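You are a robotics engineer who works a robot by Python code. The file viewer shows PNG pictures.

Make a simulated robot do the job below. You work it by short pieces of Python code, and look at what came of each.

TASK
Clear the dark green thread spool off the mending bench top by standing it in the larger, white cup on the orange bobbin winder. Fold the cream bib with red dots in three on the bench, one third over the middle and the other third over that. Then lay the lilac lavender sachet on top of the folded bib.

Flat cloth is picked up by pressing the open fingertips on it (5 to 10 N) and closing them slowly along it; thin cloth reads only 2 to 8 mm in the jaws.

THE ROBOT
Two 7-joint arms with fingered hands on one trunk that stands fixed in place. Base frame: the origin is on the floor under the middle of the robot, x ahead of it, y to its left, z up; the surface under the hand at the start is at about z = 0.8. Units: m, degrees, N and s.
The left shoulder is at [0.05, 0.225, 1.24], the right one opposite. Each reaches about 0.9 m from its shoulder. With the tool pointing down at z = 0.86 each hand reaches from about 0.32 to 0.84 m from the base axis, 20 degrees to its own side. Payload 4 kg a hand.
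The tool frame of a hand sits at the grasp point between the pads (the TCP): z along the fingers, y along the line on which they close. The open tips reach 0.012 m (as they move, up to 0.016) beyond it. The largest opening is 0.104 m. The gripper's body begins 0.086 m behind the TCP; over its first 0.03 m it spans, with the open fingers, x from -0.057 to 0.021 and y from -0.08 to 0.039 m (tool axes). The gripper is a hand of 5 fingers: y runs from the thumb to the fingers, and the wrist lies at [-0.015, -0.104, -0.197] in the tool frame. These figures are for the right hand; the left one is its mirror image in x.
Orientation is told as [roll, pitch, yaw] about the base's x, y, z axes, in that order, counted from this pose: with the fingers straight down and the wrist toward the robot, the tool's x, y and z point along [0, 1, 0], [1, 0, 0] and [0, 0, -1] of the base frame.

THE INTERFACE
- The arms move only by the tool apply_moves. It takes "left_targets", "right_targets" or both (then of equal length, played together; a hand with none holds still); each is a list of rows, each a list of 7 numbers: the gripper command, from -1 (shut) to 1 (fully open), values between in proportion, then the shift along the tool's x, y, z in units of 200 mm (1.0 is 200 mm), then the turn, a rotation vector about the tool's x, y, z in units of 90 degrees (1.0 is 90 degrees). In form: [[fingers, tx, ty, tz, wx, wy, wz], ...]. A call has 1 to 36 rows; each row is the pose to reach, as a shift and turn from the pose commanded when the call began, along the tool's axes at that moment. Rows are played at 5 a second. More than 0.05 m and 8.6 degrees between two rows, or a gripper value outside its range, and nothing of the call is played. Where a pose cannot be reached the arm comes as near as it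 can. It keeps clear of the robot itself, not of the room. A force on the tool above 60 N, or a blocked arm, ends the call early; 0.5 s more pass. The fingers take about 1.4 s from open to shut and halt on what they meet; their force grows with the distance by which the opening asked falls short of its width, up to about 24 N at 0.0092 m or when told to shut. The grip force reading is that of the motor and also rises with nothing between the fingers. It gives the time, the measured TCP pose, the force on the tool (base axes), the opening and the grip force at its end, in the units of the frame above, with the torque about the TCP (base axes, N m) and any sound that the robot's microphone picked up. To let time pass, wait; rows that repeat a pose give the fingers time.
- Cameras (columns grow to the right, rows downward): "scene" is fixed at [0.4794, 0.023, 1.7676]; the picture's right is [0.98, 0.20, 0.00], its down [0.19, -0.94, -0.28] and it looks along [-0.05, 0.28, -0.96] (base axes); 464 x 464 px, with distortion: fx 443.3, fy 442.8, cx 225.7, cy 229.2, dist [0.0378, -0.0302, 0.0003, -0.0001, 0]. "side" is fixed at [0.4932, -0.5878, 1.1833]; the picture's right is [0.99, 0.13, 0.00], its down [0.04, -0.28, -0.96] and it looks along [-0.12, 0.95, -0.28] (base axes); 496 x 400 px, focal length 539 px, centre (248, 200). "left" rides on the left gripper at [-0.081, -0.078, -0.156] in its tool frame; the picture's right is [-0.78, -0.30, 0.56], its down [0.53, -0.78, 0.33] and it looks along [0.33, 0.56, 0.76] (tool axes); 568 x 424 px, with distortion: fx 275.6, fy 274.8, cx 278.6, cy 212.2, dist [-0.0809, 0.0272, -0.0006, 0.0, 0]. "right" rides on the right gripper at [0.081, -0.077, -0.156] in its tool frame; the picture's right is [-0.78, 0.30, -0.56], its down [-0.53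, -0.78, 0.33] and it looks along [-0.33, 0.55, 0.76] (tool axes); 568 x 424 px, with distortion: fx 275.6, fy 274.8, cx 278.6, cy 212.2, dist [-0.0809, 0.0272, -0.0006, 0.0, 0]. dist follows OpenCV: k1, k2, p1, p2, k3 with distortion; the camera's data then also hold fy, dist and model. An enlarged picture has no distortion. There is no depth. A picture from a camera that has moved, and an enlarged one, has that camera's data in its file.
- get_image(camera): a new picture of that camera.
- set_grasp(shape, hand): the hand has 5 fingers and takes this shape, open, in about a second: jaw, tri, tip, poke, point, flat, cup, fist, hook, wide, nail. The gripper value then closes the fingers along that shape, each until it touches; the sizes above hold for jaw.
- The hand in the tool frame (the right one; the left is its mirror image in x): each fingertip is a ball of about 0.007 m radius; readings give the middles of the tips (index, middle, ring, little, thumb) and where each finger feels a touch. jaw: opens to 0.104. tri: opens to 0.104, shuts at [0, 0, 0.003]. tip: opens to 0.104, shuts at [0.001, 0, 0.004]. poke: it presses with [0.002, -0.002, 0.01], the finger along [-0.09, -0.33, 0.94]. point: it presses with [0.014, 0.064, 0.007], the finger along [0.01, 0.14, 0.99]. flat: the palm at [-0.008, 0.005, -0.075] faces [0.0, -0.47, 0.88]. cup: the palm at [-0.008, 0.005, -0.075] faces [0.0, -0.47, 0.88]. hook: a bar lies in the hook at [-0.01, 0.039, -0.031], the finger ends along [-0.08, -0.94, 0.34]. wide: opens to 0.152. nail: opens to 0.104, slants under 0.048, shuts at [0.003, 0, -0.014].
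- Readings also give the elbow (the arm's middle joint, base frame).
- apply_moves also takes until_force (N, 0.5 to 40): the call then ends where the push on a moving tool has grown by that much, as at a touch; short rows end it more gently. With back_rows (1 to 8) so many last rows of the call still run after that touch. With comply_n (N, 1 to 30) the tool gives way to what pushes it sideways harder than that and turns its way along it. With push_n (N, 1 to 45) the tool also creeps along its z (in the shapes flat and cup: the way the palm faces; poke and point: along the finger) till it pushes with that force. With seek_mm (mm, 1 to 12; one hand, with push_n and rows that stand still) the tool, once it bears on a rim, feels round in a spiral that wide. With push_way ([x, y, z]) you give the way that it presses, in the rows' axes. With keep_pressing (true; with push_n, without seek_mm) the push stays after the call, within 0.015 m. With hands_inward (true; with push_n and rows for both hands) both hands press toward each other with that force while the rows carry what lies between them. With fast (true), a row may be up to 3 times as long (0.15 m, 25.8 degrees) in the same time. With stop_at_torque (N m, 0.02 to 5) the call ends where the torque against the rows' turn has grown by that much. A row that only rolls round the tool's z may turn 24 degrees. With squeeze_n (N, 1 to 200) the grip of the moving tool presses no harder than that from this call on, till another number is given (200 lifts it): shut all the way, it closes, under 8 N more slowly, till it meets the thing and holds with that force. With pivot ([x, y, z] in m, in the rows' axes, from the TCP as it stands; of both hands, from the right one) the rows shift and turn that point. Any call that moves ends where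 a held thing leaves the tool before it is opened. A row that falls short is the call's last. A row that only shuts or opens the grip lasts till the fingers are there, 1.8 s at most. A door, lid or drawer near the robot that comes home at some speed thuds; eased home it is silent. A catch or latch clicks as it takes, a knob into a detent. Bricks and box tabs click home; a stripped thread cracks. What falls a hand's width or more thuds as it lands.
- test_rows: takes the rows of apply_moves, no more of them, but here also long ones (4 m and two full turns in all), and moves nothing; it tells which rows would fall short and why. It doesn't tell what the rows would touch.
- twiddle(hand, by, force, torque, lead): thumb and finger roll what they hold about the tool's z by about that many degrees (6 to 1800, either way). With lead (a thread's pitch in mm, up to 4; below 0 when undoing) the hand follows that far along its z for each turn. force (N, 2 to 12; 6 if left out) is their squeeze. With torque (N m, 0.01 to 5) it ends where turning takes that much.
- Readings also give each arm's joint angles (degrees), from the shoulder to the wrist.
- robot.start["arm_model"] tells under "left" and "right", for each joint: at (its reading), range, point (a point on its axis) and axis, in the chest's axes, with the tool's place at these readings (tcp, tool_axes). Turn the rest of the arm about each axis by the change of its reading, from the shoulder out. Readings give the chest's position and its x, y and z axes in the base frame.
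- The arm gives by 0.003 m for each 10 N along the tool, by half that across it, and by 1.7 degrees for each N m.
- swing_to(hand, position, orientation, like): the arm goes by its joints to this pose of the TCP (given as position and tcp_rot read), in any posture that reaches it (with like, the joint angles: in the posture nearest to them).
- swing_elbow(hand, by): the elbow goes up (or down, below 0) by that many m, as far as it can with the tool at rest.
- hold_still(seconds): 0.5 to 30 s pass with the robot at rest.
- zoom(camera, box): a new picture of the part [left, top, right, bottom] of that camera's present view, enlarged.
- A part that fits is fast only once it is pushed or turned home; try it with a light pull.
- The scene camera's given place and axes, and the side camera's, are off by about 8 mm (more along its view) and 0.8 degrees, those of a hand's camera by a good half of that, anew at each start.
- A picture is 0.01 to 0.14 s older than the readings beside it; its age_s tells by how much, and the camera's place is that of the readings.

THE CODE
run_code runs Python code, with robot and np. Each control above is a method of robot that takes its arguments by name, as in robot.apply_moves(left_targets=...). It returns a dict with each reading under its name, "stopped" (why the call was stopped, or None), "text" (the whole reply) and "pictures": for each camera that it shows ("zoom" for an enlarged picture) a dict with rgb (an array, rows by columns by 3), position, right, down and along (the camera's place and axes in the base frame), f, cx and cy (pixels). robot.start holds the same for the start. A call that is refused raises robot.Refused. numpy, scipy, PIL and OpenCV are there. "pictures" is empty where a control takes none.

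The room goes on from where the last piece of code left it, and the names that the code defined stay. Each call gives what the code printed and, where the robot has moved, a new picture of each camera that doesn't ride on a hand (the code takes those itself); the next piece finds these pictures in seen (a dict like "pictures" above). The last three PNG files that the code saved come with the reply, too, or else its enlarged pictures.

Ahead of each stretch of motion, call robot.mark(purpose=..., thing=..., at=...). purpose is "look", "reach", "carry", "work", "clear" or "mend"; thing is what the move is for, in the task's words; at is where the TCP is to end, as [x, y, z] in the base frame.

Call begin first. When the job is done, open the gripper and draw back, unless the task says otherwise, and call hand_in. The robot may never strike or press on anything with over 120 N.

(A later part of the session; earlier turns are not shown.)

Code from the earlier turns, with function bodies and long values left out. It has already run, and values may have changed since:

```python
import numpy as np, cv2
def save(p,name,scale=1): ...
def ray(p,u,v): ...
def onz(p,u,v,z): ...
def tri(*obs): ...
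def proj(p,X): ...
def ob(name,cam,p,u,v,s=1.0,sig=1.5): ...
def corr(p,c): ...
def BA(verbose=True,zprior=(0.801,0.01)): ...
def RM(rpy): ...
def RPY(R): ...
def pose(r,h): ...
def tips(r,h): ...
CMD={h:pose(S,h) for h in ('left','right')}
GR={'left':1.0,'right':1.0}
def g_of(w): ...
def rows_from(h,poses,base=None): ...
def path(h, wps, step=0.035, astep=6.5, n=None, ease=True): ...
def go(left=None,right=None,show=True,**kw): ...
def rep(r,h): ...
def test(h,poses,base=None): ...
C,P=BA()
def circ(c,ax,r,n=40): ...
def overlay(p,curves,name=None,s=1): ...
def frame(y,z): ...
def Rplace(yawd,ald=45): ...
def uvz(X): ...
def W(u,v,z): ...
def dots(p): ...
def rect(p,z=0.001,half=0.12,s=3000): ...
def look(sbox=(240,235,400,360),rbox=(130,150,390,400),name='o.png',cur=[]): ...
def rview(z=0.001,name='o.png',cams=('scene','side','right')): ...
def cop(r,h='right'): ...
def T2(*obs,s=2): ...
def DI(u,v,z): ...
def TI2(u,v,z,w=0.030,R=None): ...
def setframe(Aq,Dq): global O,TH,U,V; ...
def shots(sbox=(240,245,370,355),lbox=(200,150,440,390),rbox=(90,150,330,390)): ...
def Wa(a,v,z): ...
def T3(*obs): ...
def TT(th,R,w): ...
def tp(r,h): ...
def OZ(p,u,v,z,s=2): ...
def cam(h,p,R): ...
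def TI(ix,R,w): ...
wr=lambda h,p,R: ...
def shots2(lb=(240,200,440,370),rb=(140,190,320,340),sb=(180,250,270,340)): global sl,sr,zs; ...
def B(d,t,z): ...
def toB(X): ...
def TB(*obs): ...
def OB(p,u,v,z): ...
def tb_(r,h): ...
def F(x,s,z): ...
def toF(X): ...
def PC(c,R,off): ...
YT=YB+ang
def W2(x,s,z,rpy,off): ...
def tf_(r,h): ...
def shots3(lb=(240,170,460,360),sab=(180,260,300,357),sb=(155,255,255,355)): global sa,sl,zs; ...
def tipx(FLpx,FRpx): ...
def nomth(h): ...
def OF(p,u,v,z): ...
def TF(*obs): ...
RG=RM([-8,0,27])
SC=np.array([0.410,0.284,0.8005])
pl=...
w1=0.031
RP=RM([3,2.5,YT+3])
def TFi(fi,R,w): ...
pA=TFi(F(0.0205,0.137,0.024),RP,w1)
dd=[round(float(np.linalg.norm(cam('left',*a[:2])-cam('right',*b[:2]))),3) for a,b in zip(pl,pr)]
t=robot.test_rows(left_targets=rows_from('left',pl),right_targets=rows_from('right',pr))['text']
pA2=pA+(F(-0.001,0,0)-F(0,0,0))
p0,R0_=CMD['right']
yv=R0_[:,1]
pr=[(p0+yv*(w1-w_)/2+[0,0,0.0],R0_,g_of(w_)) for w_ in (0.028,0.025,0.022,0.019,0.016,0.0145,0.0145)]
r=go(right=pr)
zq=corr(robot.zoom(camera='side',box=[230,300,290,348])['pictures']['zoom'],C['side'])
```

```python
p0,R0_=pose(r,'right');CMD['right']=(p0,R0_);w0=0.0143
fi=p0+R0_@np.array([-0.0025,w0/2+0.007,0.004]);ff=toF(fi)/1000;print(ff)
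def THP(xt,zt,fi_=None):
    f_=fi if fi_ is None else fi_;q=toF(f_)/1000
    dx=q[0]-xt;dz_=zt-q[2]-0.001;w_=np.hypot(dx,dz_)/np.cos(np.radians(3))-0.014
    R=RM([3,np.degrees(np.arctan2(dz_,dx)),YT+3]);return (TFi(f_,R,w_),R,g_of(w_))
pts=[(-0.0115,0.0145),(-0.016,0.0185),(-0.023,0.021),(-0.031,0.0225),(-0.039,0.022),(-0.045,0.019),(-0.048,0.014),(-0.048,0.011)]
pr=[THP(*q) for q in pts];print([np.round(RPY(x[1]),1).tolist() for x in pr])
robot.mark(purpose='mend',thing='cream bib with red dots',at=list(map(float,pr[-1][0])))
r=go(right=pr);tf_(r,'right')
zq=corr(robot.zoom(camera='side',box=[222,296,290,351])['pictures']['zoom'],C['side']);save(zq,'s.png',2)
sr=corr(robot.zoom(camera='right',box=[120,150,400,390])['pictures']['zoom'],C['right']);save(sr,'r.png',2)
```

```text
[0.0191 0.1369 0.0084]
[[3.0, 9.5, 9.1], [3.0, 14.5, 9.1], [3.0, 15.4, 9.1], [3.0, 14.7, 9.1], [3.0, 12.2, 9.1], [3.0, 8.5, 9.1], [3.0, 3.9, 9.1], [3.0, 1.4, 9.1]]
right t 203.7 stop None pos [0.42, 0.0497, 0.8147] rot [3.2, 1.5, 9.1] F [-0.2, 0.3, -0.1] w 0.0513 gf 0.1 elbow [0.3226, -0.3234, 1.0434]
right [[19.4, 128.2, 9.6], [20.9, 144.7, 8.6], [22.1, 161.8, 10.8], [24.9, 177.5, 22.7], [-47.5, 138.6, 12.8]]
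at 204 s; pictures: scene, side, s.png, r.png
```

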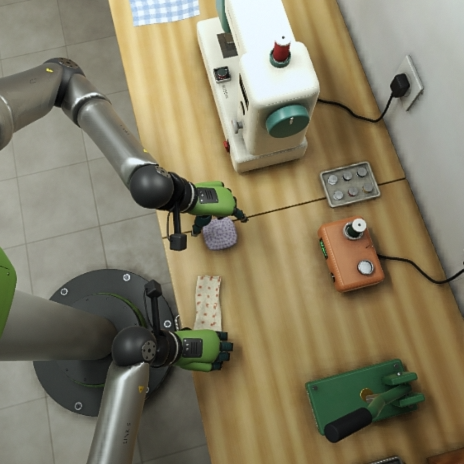

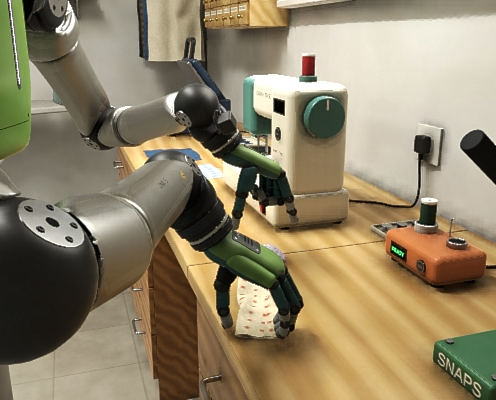

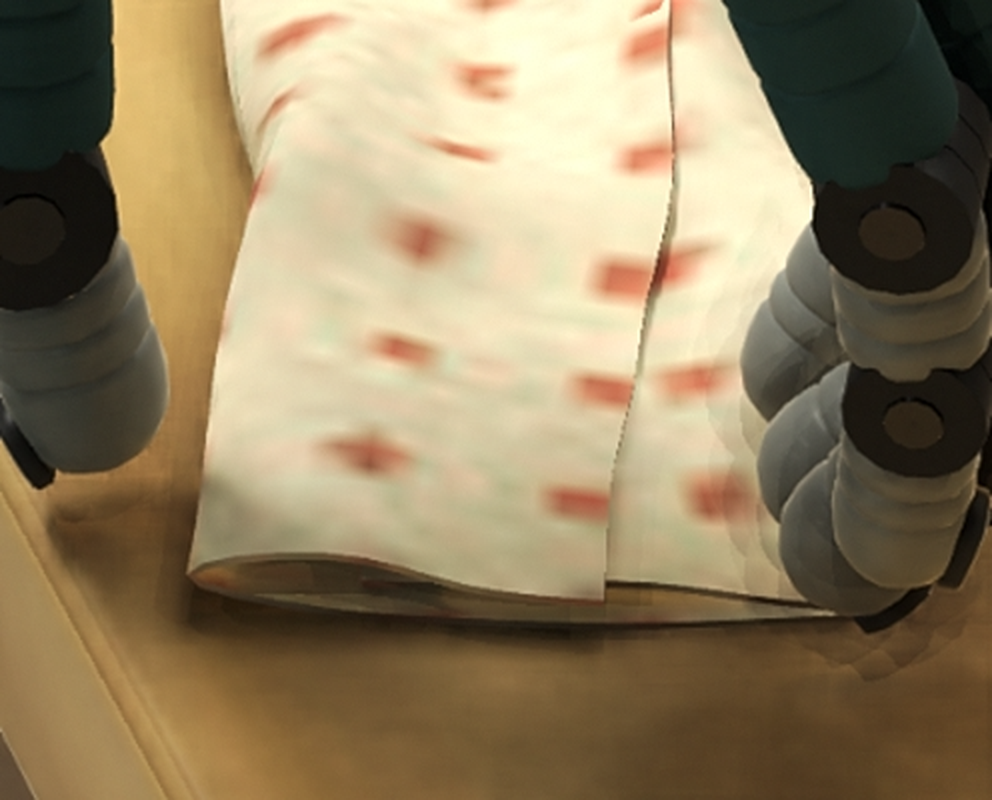

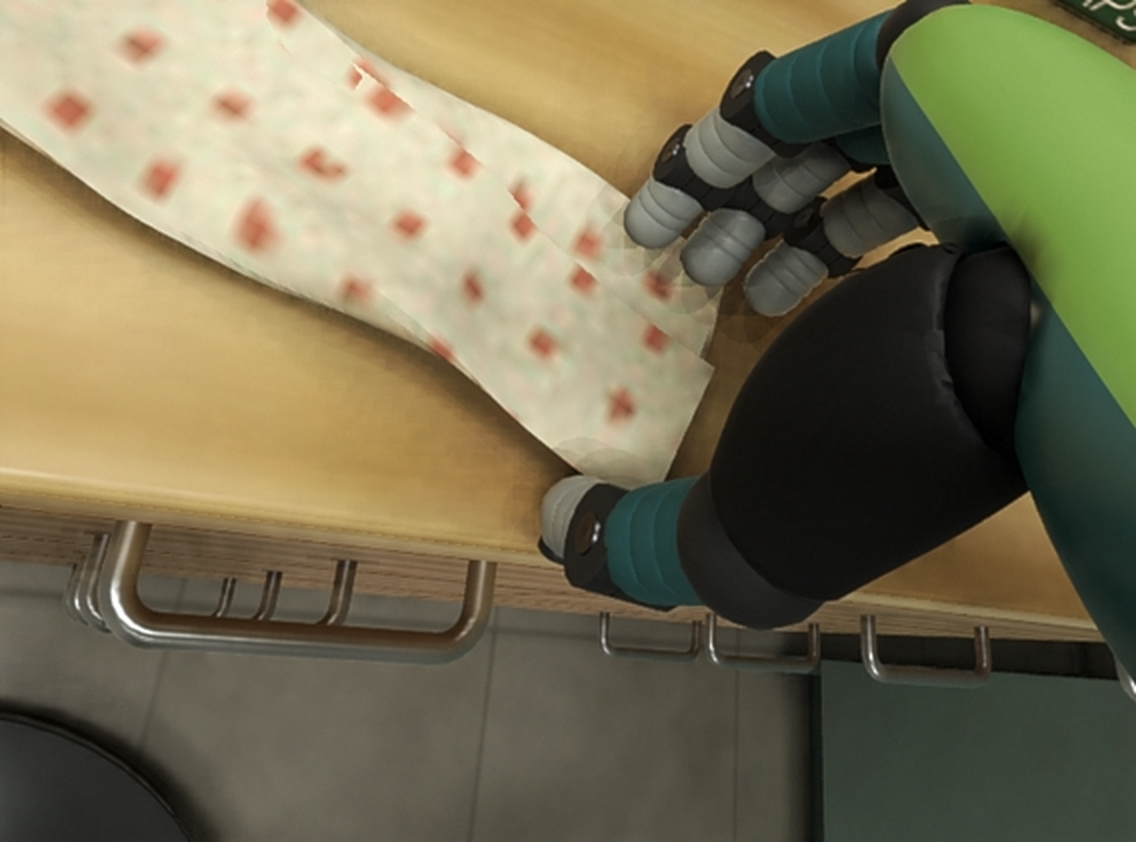

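```python
pts=[(-0.047,0.0088),(-0.045,0.0085),(-0.043,0.0085),(-0.0415,0.0105),(-0.0395,0.0125),(-0.037,0.014),(-0.034,0.015),(-0.031,0.015)]
pr=[THP(x_,z_-0.0017) for x_,z_ in pts]
robot.mark(purpose='mend',thing='cream bib with red dots',at=list(map(float,pr[-1][0])))
r=go(right=pr);tf_(r,'right')
zq=corr(robot.zoom(camera='side',box=[222,296,290,351])['pictures']['zoom'],C['side']);save(zq,'s.png',2)
sr=corr(robot.zoom(camera='right',box=[120,150,400,390])['pictures']['zoom'],C['right']);save(sr,'r.png',2)
```

```text
right t 205.7 stop None pos [0.4274, 0.0506, 0.8147] rot [2.7, 4.3, 9.0] F [-0.3, -0.2, 0.7] w 0.0353 gf 4.6 elbow [0.3274, -0.3133, 1.0437]
right [[16.3, 128.2, 10.0], [19.1, 145.6, 9.2], [16.8, 162.8, 10.1], [20.2, 178.2, 22.3], [-26.4, 137.2, 13.5]]
at 206 s; pictures: scene, side, s.png, r.png
```

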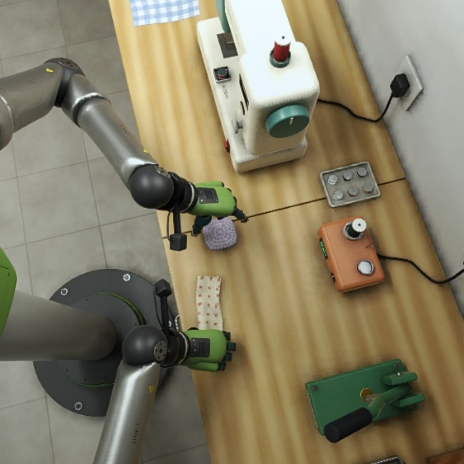

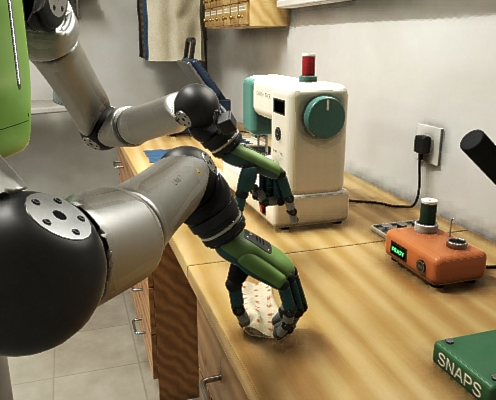

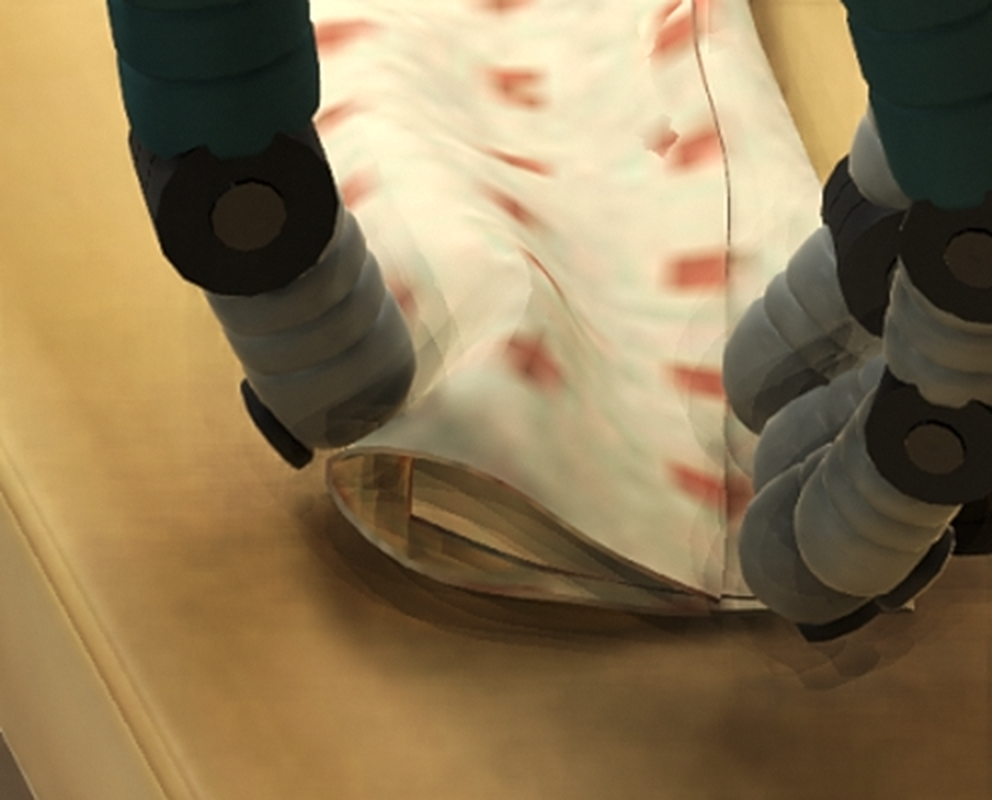

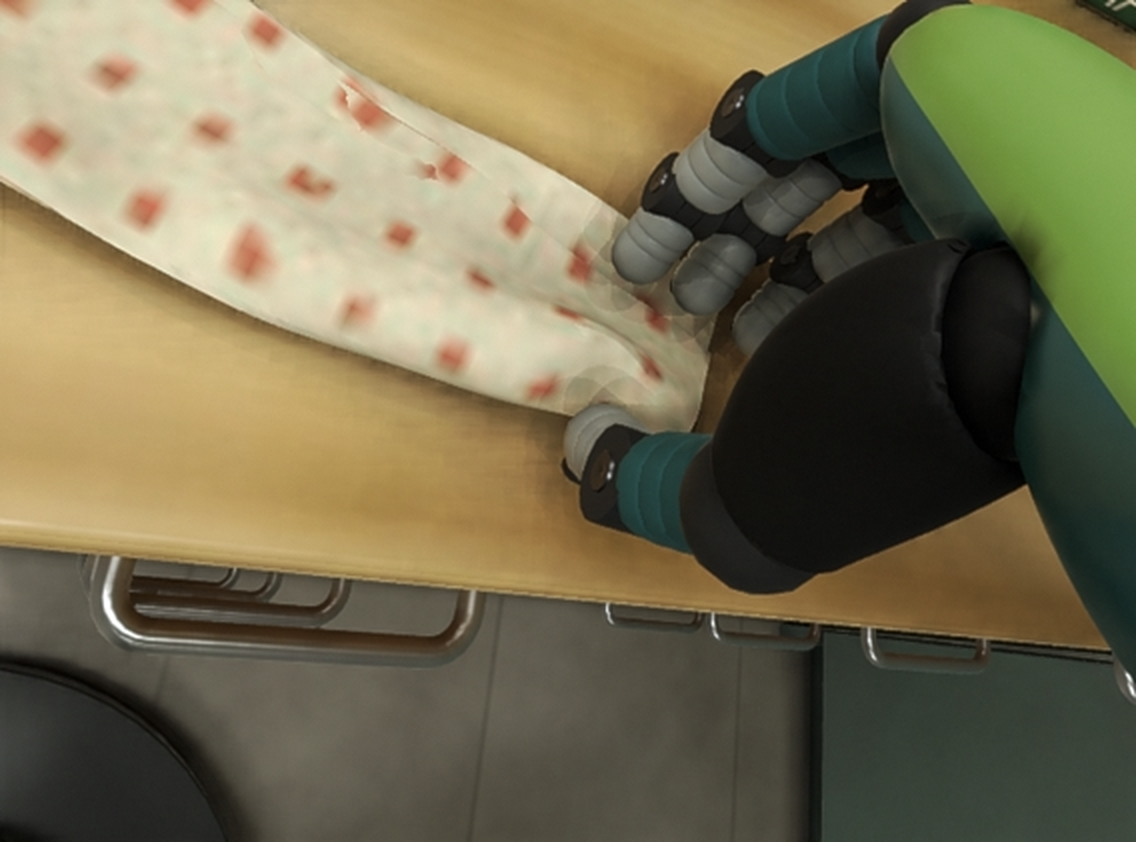

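```python
for nm,(u,v,z) in dict(tip=(915,606,0.002),D=(720,597,0.003),crease=(327,470,0.012),t2=(815,180,0.006)).items(): print(nm,OF(zq,u,v,z))
for nm,(u,v,z) in dict(t1=(600,198,0.004),t2=(520,150,0.005),t3=(722,285,0.002),D=(708,345,0.003),e1=(590,262,0.003)).items(): print(nm,OF(sr,u,v,z))
print(toF(CMD['right'][0]),toF(pose(r,'right')[0]))
zs=corr(robot.zoom(camera='scene',box=[170,265,250,345])['pictures']['zoom'],C['scene']);save(zs,'s.png',2)
```

```text
tip [ 27.6 156.6   2. ]
D [ 10.2 157.2   3. ]
crease [-25.2 151.8  12. ]
t2 [20.7 85.1  6. ]
t1 [ 28.6 116.8   4. ]
t2 [26.2 95.5  5. ]
t3 [ 29.8 154.4   2. ]
D [ 13.8 156.3   3. ]
e1 [ 14.3 121.8   3. ]
[ -5.7 135.8  14.5] [ -6.3 136.   14.2]
at 206 s; pictures: s.png
```

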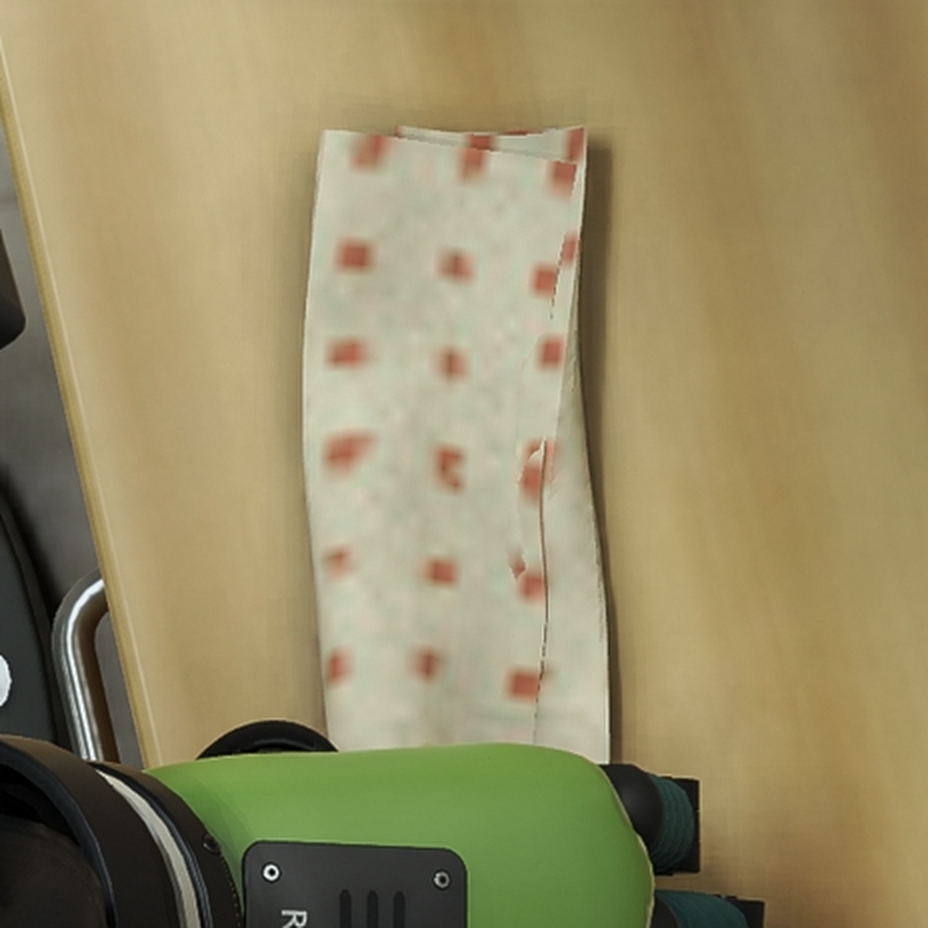

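```python
seq=[(-0.029,0.0125,0.0195,0.0125),(-0.0275,0.0125,0.022,0.0155),(-0.027,0.0125,0.026,0.0145),(-0.027,0.0125,0.0275,0.011),(-0.027,0.0125,0.0275,0.008),(-0.027,0.0125,0.0275,0.0078),(-0.0245,0.0135,0.0275,0.0078),(-0.022,0.0145,0.0275,0.0078)]
pr=[THP(a,b,F(c,ff[1],d)) for a,b,c,d in seq]
robot.mark(purpose='mend',thing='cream bib with red dots',at=list(map(float,pr[-1][0])))
r=go(right=pr);tf_(r,'right')
zq=corr(robot.zoom(camera='side',box=[228,296,296,351])['pictures']['zoom'],C['side']);save(zq,'s.png',2)
sr=corr(robot.zoom(camera='right',box=[120,150,400,390])['pictures']['zoom'],C['right']);save(sr,'r.png',2)
```

```text
right t 207.9 stop None pos [0.4366, 0.0513, 0.8162] rot [2.7, 6.5, 9.0] F [0.5, 0.0, 0.3] w 0.0307 gf 1.9 elbow [0.33, -0.3135, 1.0489]
right [[22.3, 129.1, 10.1], [27.0, 146.2, 8.9], [22.9, 163.2, 11.6], [28.5, 178.7, 23.3], [-16.5, 136.0, 16.1]]
at 208 s; pictures: scene, side, s.png, r.png
```

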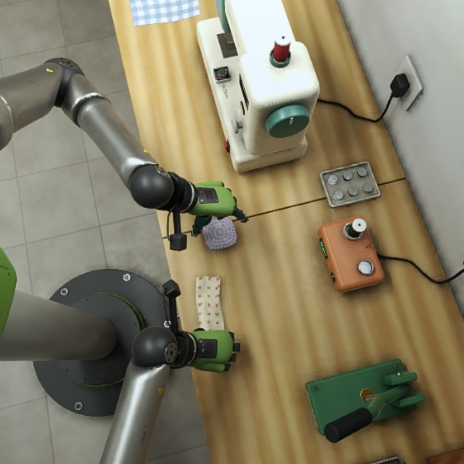

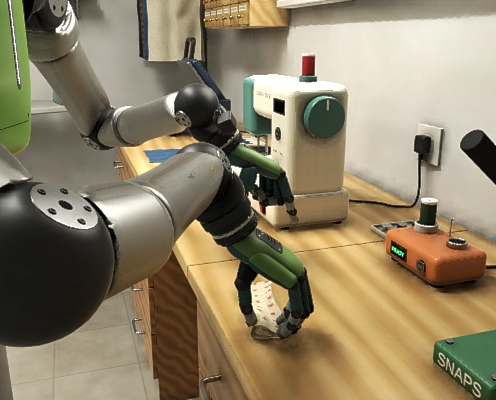

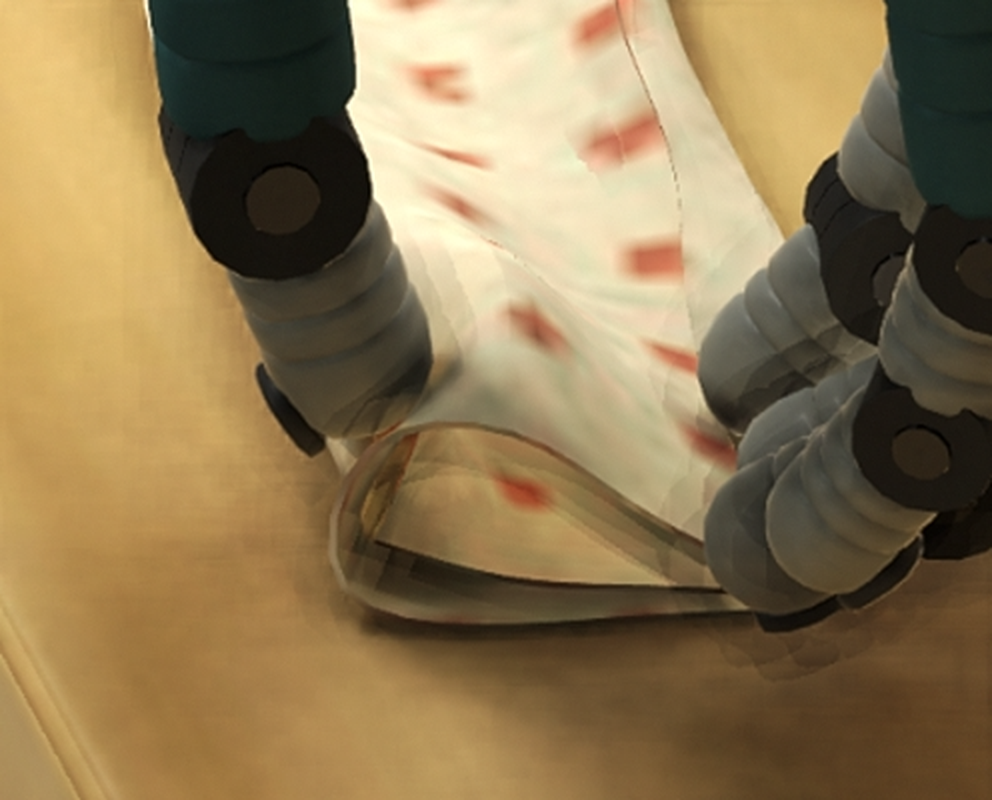

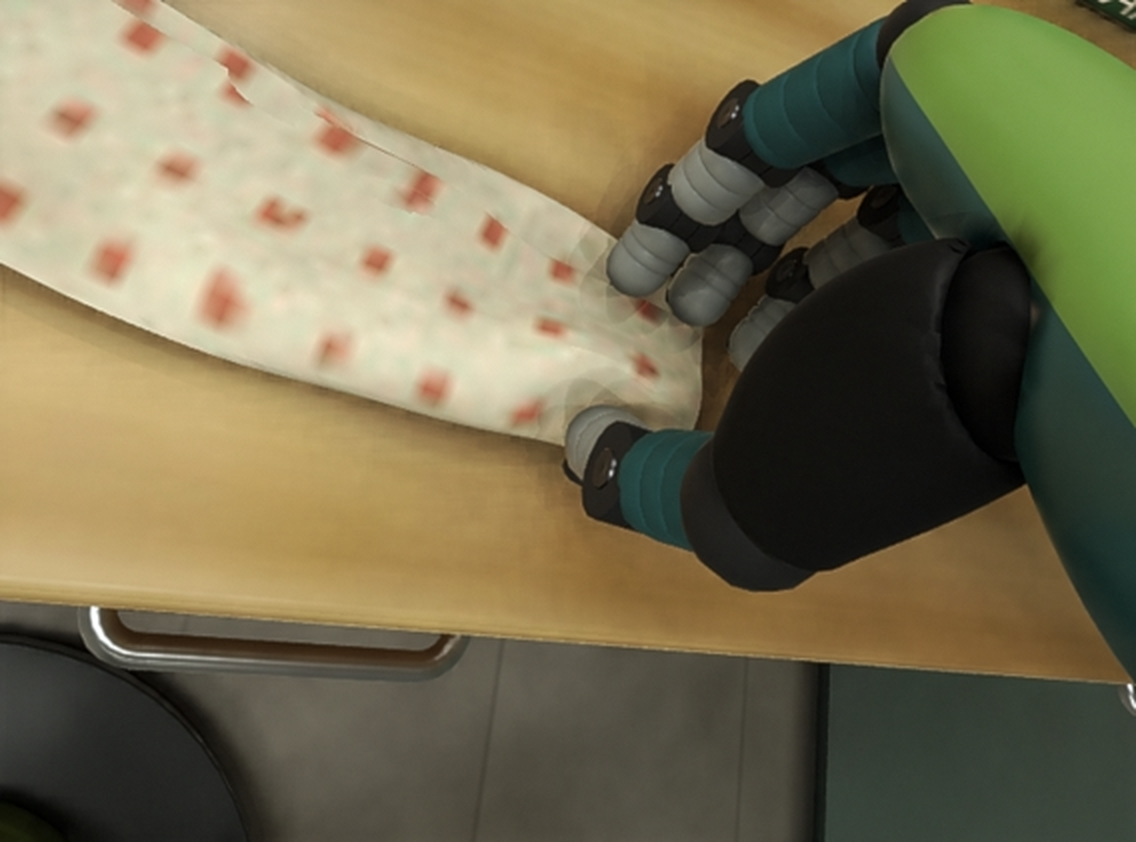

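```python
seq=[(-0.017,0.0145,0.0275,0.0085),(-0.0135,0.014,0.029,0.012),(-0.0115,0.0125,0.032,0.017),(-0.0105,0.011,0.035,0.021),(-0.010,0.0105,0.036,0.023),(-0.010,0.0105,0.036,0.023)]
pr=[THP(a,b,F(c,ff[1],d)) for a,b,c,d in seq];print([np.round(RPY(x[1]),1).tolist() for x in pr])
robot.mark(purpose='mend',thing='cream bib with red dots',at=list(map(float,pr[-1][0])))
r=go(right=pr);tf_(r,'right')
zq=corr(robot.zoom(camera='side',box=[228,296,296,351])['pictures']['zoom'],C['side']);save(zq,'s.png',2)
sr=corr(robot.zoom(camera='right',box=[120,150,400,390])['pictures']['zoom'],C['right']);save(sr,'r.png',2)
```

```text
[[3.0, 6.4, 9.1], [3.0, 1.3, 9.1], [3.0, -7.2, 9.1], [3.0, -13.6, 9.1], [3.0, -16.4, 9.1], [3.0, -16.4, 9.1]]
right t 209.5 stop None pos [0.4441, 0.0516, 0.8205] rot [2.7, -16.3, 9.3] F [-0.3, -0.2, -0.6] w 0.0356 gf 0.0 elbow [0.3152, -0.3234, 1.0304]
right [[34.4, 129.6, 23.7], [35.4, 146.6, 22.8], [35.8, 163.7, 25.6], [35.5, 178.8, 37.4], [-14.4, 138.3, 11.2]]
at 210 s; pictures: scene, side, s.png, r.png
```

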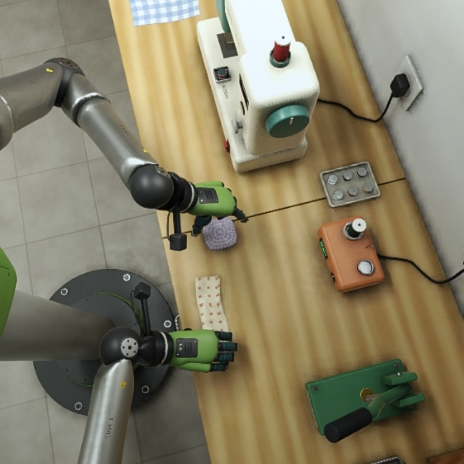

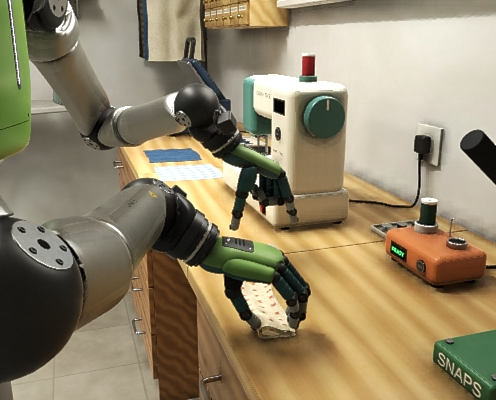

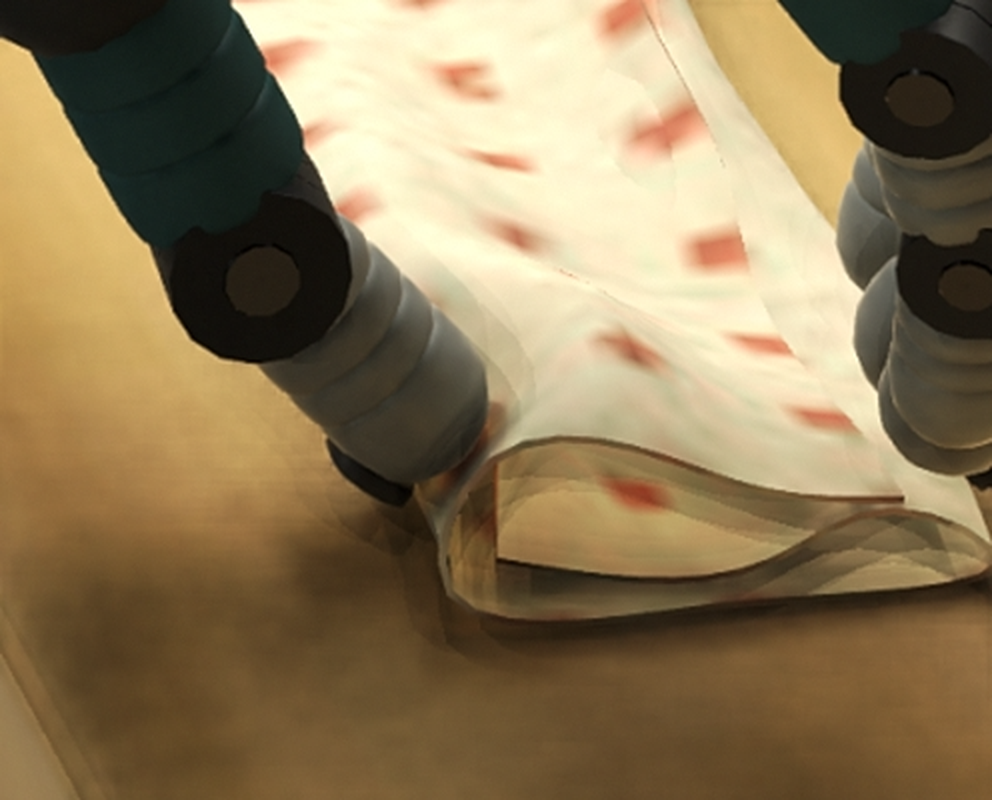

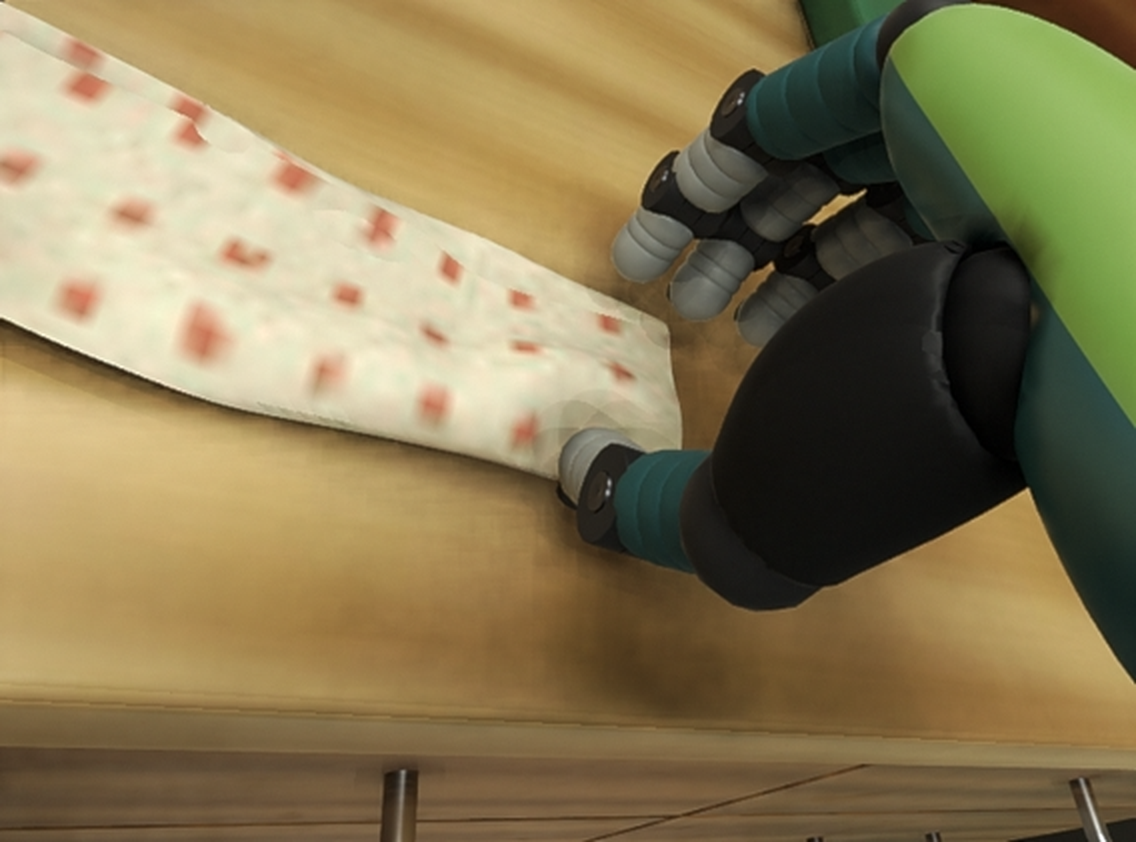

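```python
p0,R0_=pose(r,'right');CMD['right']=(p0,R0_);th=tips(r,'right')[4];g_=GR['right']
pts=[(-0.0135,0.0165),(-0.011,0.022),(-0.005,0.0255),(0.001,0.0245),(0.003,0.020),(0.0045,0.0155),(0.0055,0.012),(0.0055,0.012)]
pr=[(p0+F(a,0.138,b)-th,R0_,g_) for a,b in pts]
robot.mark(purpose='work',thing='cream bib with red dots',at=list(map(float,pr[-1][0])))
r=go(right=pr);tf_(r,'right')
zq=corr(robot.zoom(camera='side',box=[238,296,306,351])['pictures']['zoom'],C['side']);save(zq,'s.png',2)
sr=corr(robot.zoom(camera='right',box=[120,150,400,390])['pictures']['zoom'],C['right']);save(sr,'r.png',2)
```

```text
right t 211.2 stop None pos [0.4648, 0.0548, 0.8217] rot [2.7, -16.2, 9.3] F [0.4, -0.9, 0.3] w 0.0356 gf 0.1 elbow [0.3166, -0.3195, 1.035]
right [[55.4, 128.6, 24.8], [56.2, 145.6, 24.0], [56.7, 162.6, 26.7], [56.5, 177.8, 38.6], [6.6, 137.3, 12.4]]
at 211 s; pictures: scene, side, s.png, r.png
```

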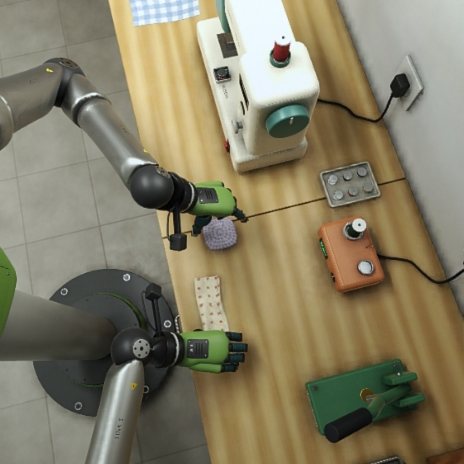

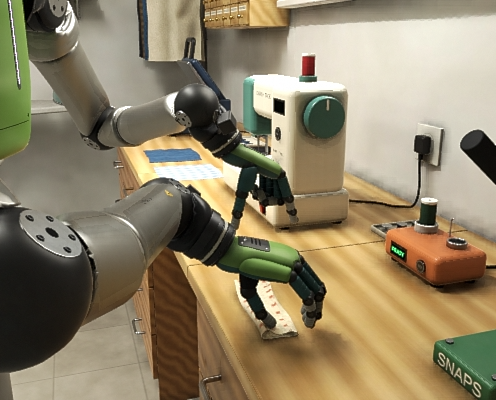

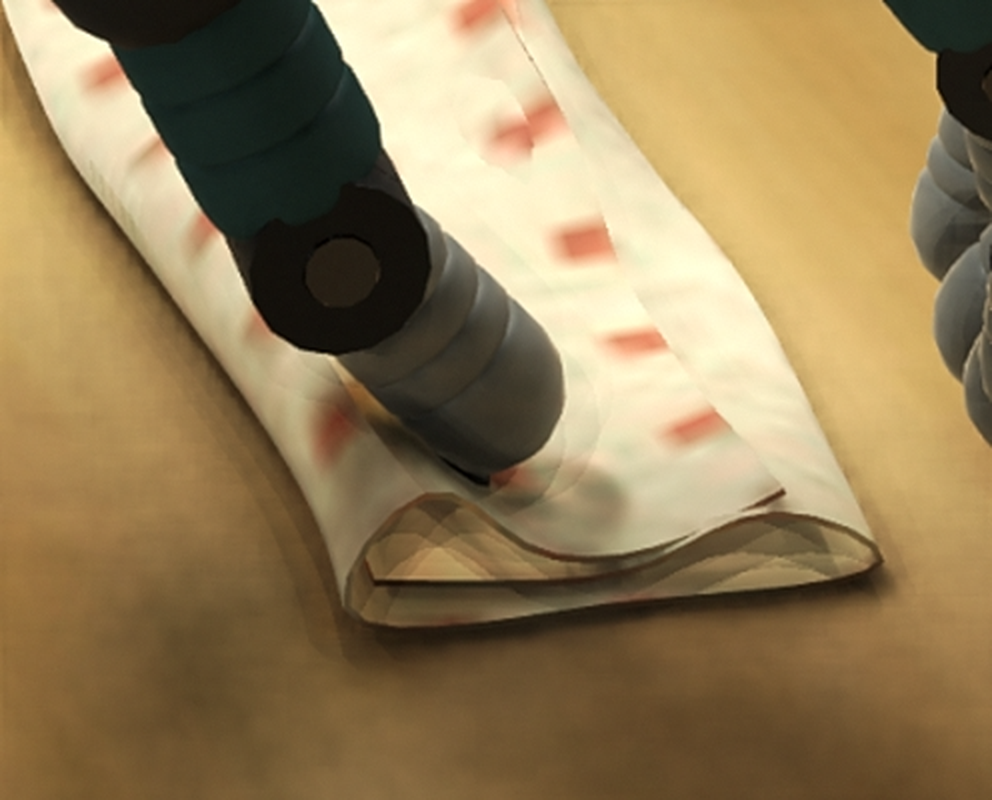

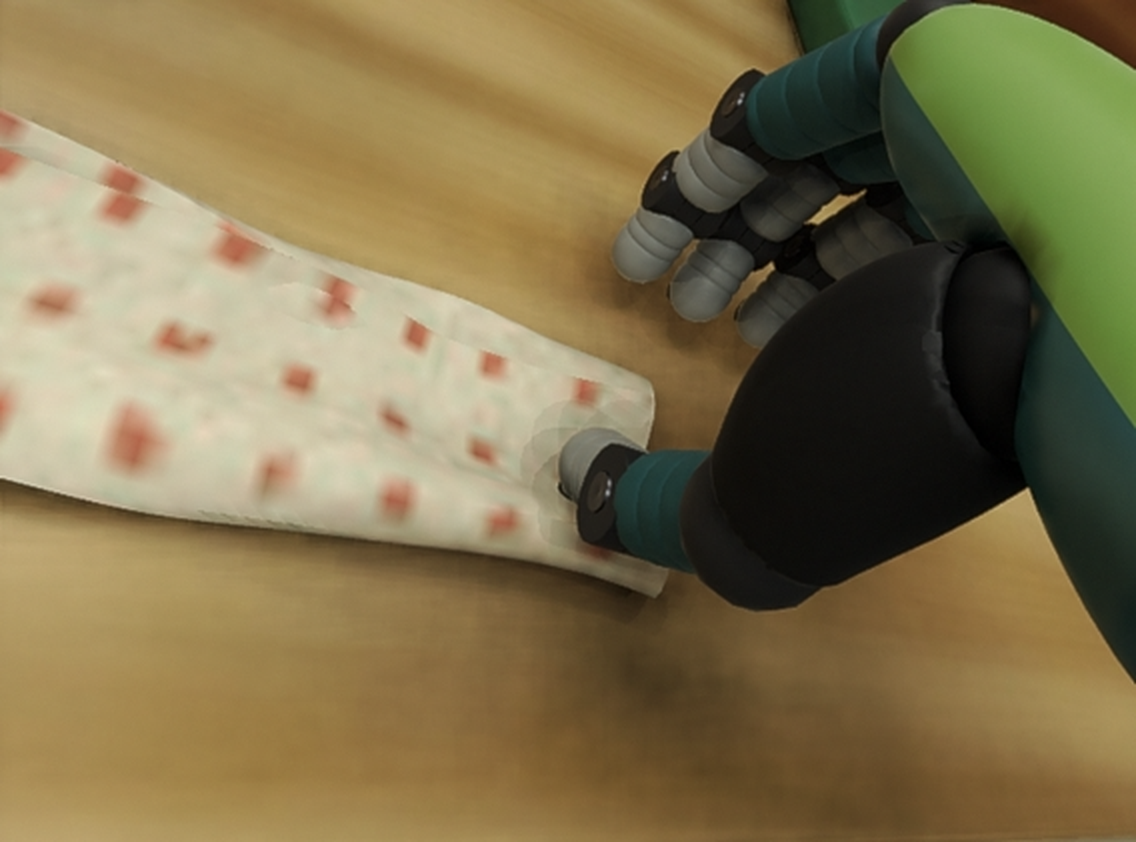

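```python
p0,R0_=CMD['right']
goal=np.array([0.35,-0.16,0.97])
pr=path('right',[(p0+[0,-0.002,0.03],R0_,GR['right']),(p0+[-0.03,-0.06,0.10],RM([3,-14,5]),0.4),(goal,RM([3,-12,-5]),1)],n=12)
t=robot.test_rows(right_targets=rows_from('right',pr))['text'];print(t)
if t.startswith('every row'):
    robot.mark(purpose='clear',thing='cream bib with red dots',at=list(map(float,goal)))
    r=go(right=pr)
    zs=corr(robot.zoom(camera='scene',box=[155,205,295,345])['pictures']['zoom'],C['scene']);save(zs,'s.png',2)
    sa=corr(robot.zoom(camera='side',box=[200,235,340,348])['pictures']['zoom'],C['side']);save(sa,'r.png',2)
    sl=corr(robot.get_image(camera='left')['pictures']['left'],C['left']);save(sl,'l.png',2)
```

```text
right hand would fall short: row 9, 10, 11, 12 (row 9: joint 4 at its end (1 is at the shoulder); short by 0.012 m and 0.0 degrees; no clear posture reaches the last pose from here; it does with the tool turned by [2.0, 30.0, 2.0] degrees about the base axes)
right fingertips at the last pose, as now bent (base frame): [[0.375, -0.156, 0.971], [0.374, -0.172, 0.97], [0.373, -0.19, 0.973], [0.37, -0.205, 0.984], [0.326, -0.157, 0.962]]
at 211 s; pictures: scene, side
```

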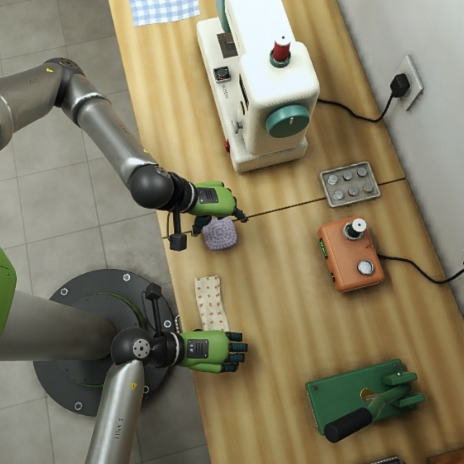

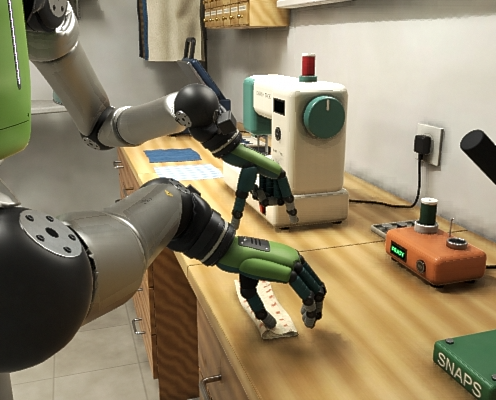

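```python
goal=np.array([0.355,-0.17,0.92])
pr=path('right',[(p0+[0,-0.002,0.03],R0_,GR['right']),(p0+[-0.03,-0.06,0.08],RM([3,-10,4]),0.3),(goal,RM([3,2,-12]),0.8)],n=12)
t=robot.test_rows(right_targets=rows_from('right',pr))['text'];print(t)
if t.startswith('every row'):
    robot.mark(purpose='clear',thing='cream bib with red dots',at=list(map(float,goal)))
    r=go(right=pr)
    zs=corr(robot.zoom(camera='scene',box=[155,205,295,345])['pictures']['zoom'],C['scene']);save(zs,'s.png',2)
    sa=corr(robot.zoom(camera='side',box=[200,235,340,348])['pictures']['zoom'],C['side']);save(sa,'r.png',2)
    sl=corr(robot.get_image(camera='left')['pictures']['left'],C['left']);save(sl,'l.png',2)
```

```text
right hand would fall short: row 12 (row 12: joint 4 at its end (1 is at the shoulder); short by 0.014 m and 1.0 degrees; no clear posture reaches the last pose from here; it does with the tool turned by [3.0, 15.0, 1.0] degrees about the base axes)
right fingertips at the last pose, as now bent (base frame): [[0.38, -0.168, 0.915], [0.376, -0.185, 0.914], [0.374, -0.202, 0.917], [0.372, -0.217, 0.928], [0.331, -0.164, 0.918]]
at 211 s; pictures: scene, side
```

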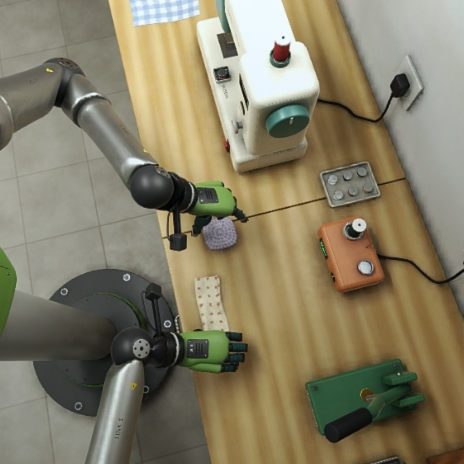

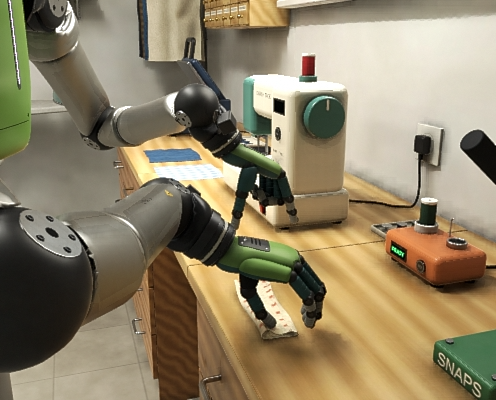

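```python
goal=np.array([0.385,-0.15,0.91])
pr=path('right',[(p0+[0,-0.002,0.03],R0_,GR['right']),(p0+[-0.025,-0.06,0.07],RM([3,-9,5]),0.3),(goal,RM([3,4,-5]),0.8)],n=11)
t=robot.test_rows(right_targets=rows_from('right',pr))['text'];print(t)
if t.startswith('every row'):
    robot.mark(purpose='clear',thing='cream bib with red dots',at=list(map(float,goal)))
    r=go(right=pr)
    zs=corr(robot.zoom(camera='scene',box=[155,205,295,345])['pictures']['zoom'],C['scene']);save(zs,'s.png',2)
    sa=corr(robot.zoom(camera='side',box=[200,235,340,348])['pictures']['zoom'],C['side']);save(sa,'r.png',2)
    sl=corr(robot.get_image(camera='left')['pictures']['left'],C['left']);save(sl,'l.png',2)
```

```text
every row is in reach
right fingertips at the last pose, as now bent (base frame): [[0.41, -0.145, 0.904], [0.408, -0.162, 0.903], [0.408, -0.179, 0.906], [0.408, -0.195, 0.917], [0.36, -0.147, 0.909]]
right t 213.9 stop None pos [0.3856, -0.1495, 0.9059] rot [3.0, 4.1, -4.9] F [-0.3, 0.2, 0.0] w 0.094 gf 0.0 elbow [0.2387, -0.493, 1.1181]
at 214 s; pictures: scene, side, s.png, r.png, l.png
```

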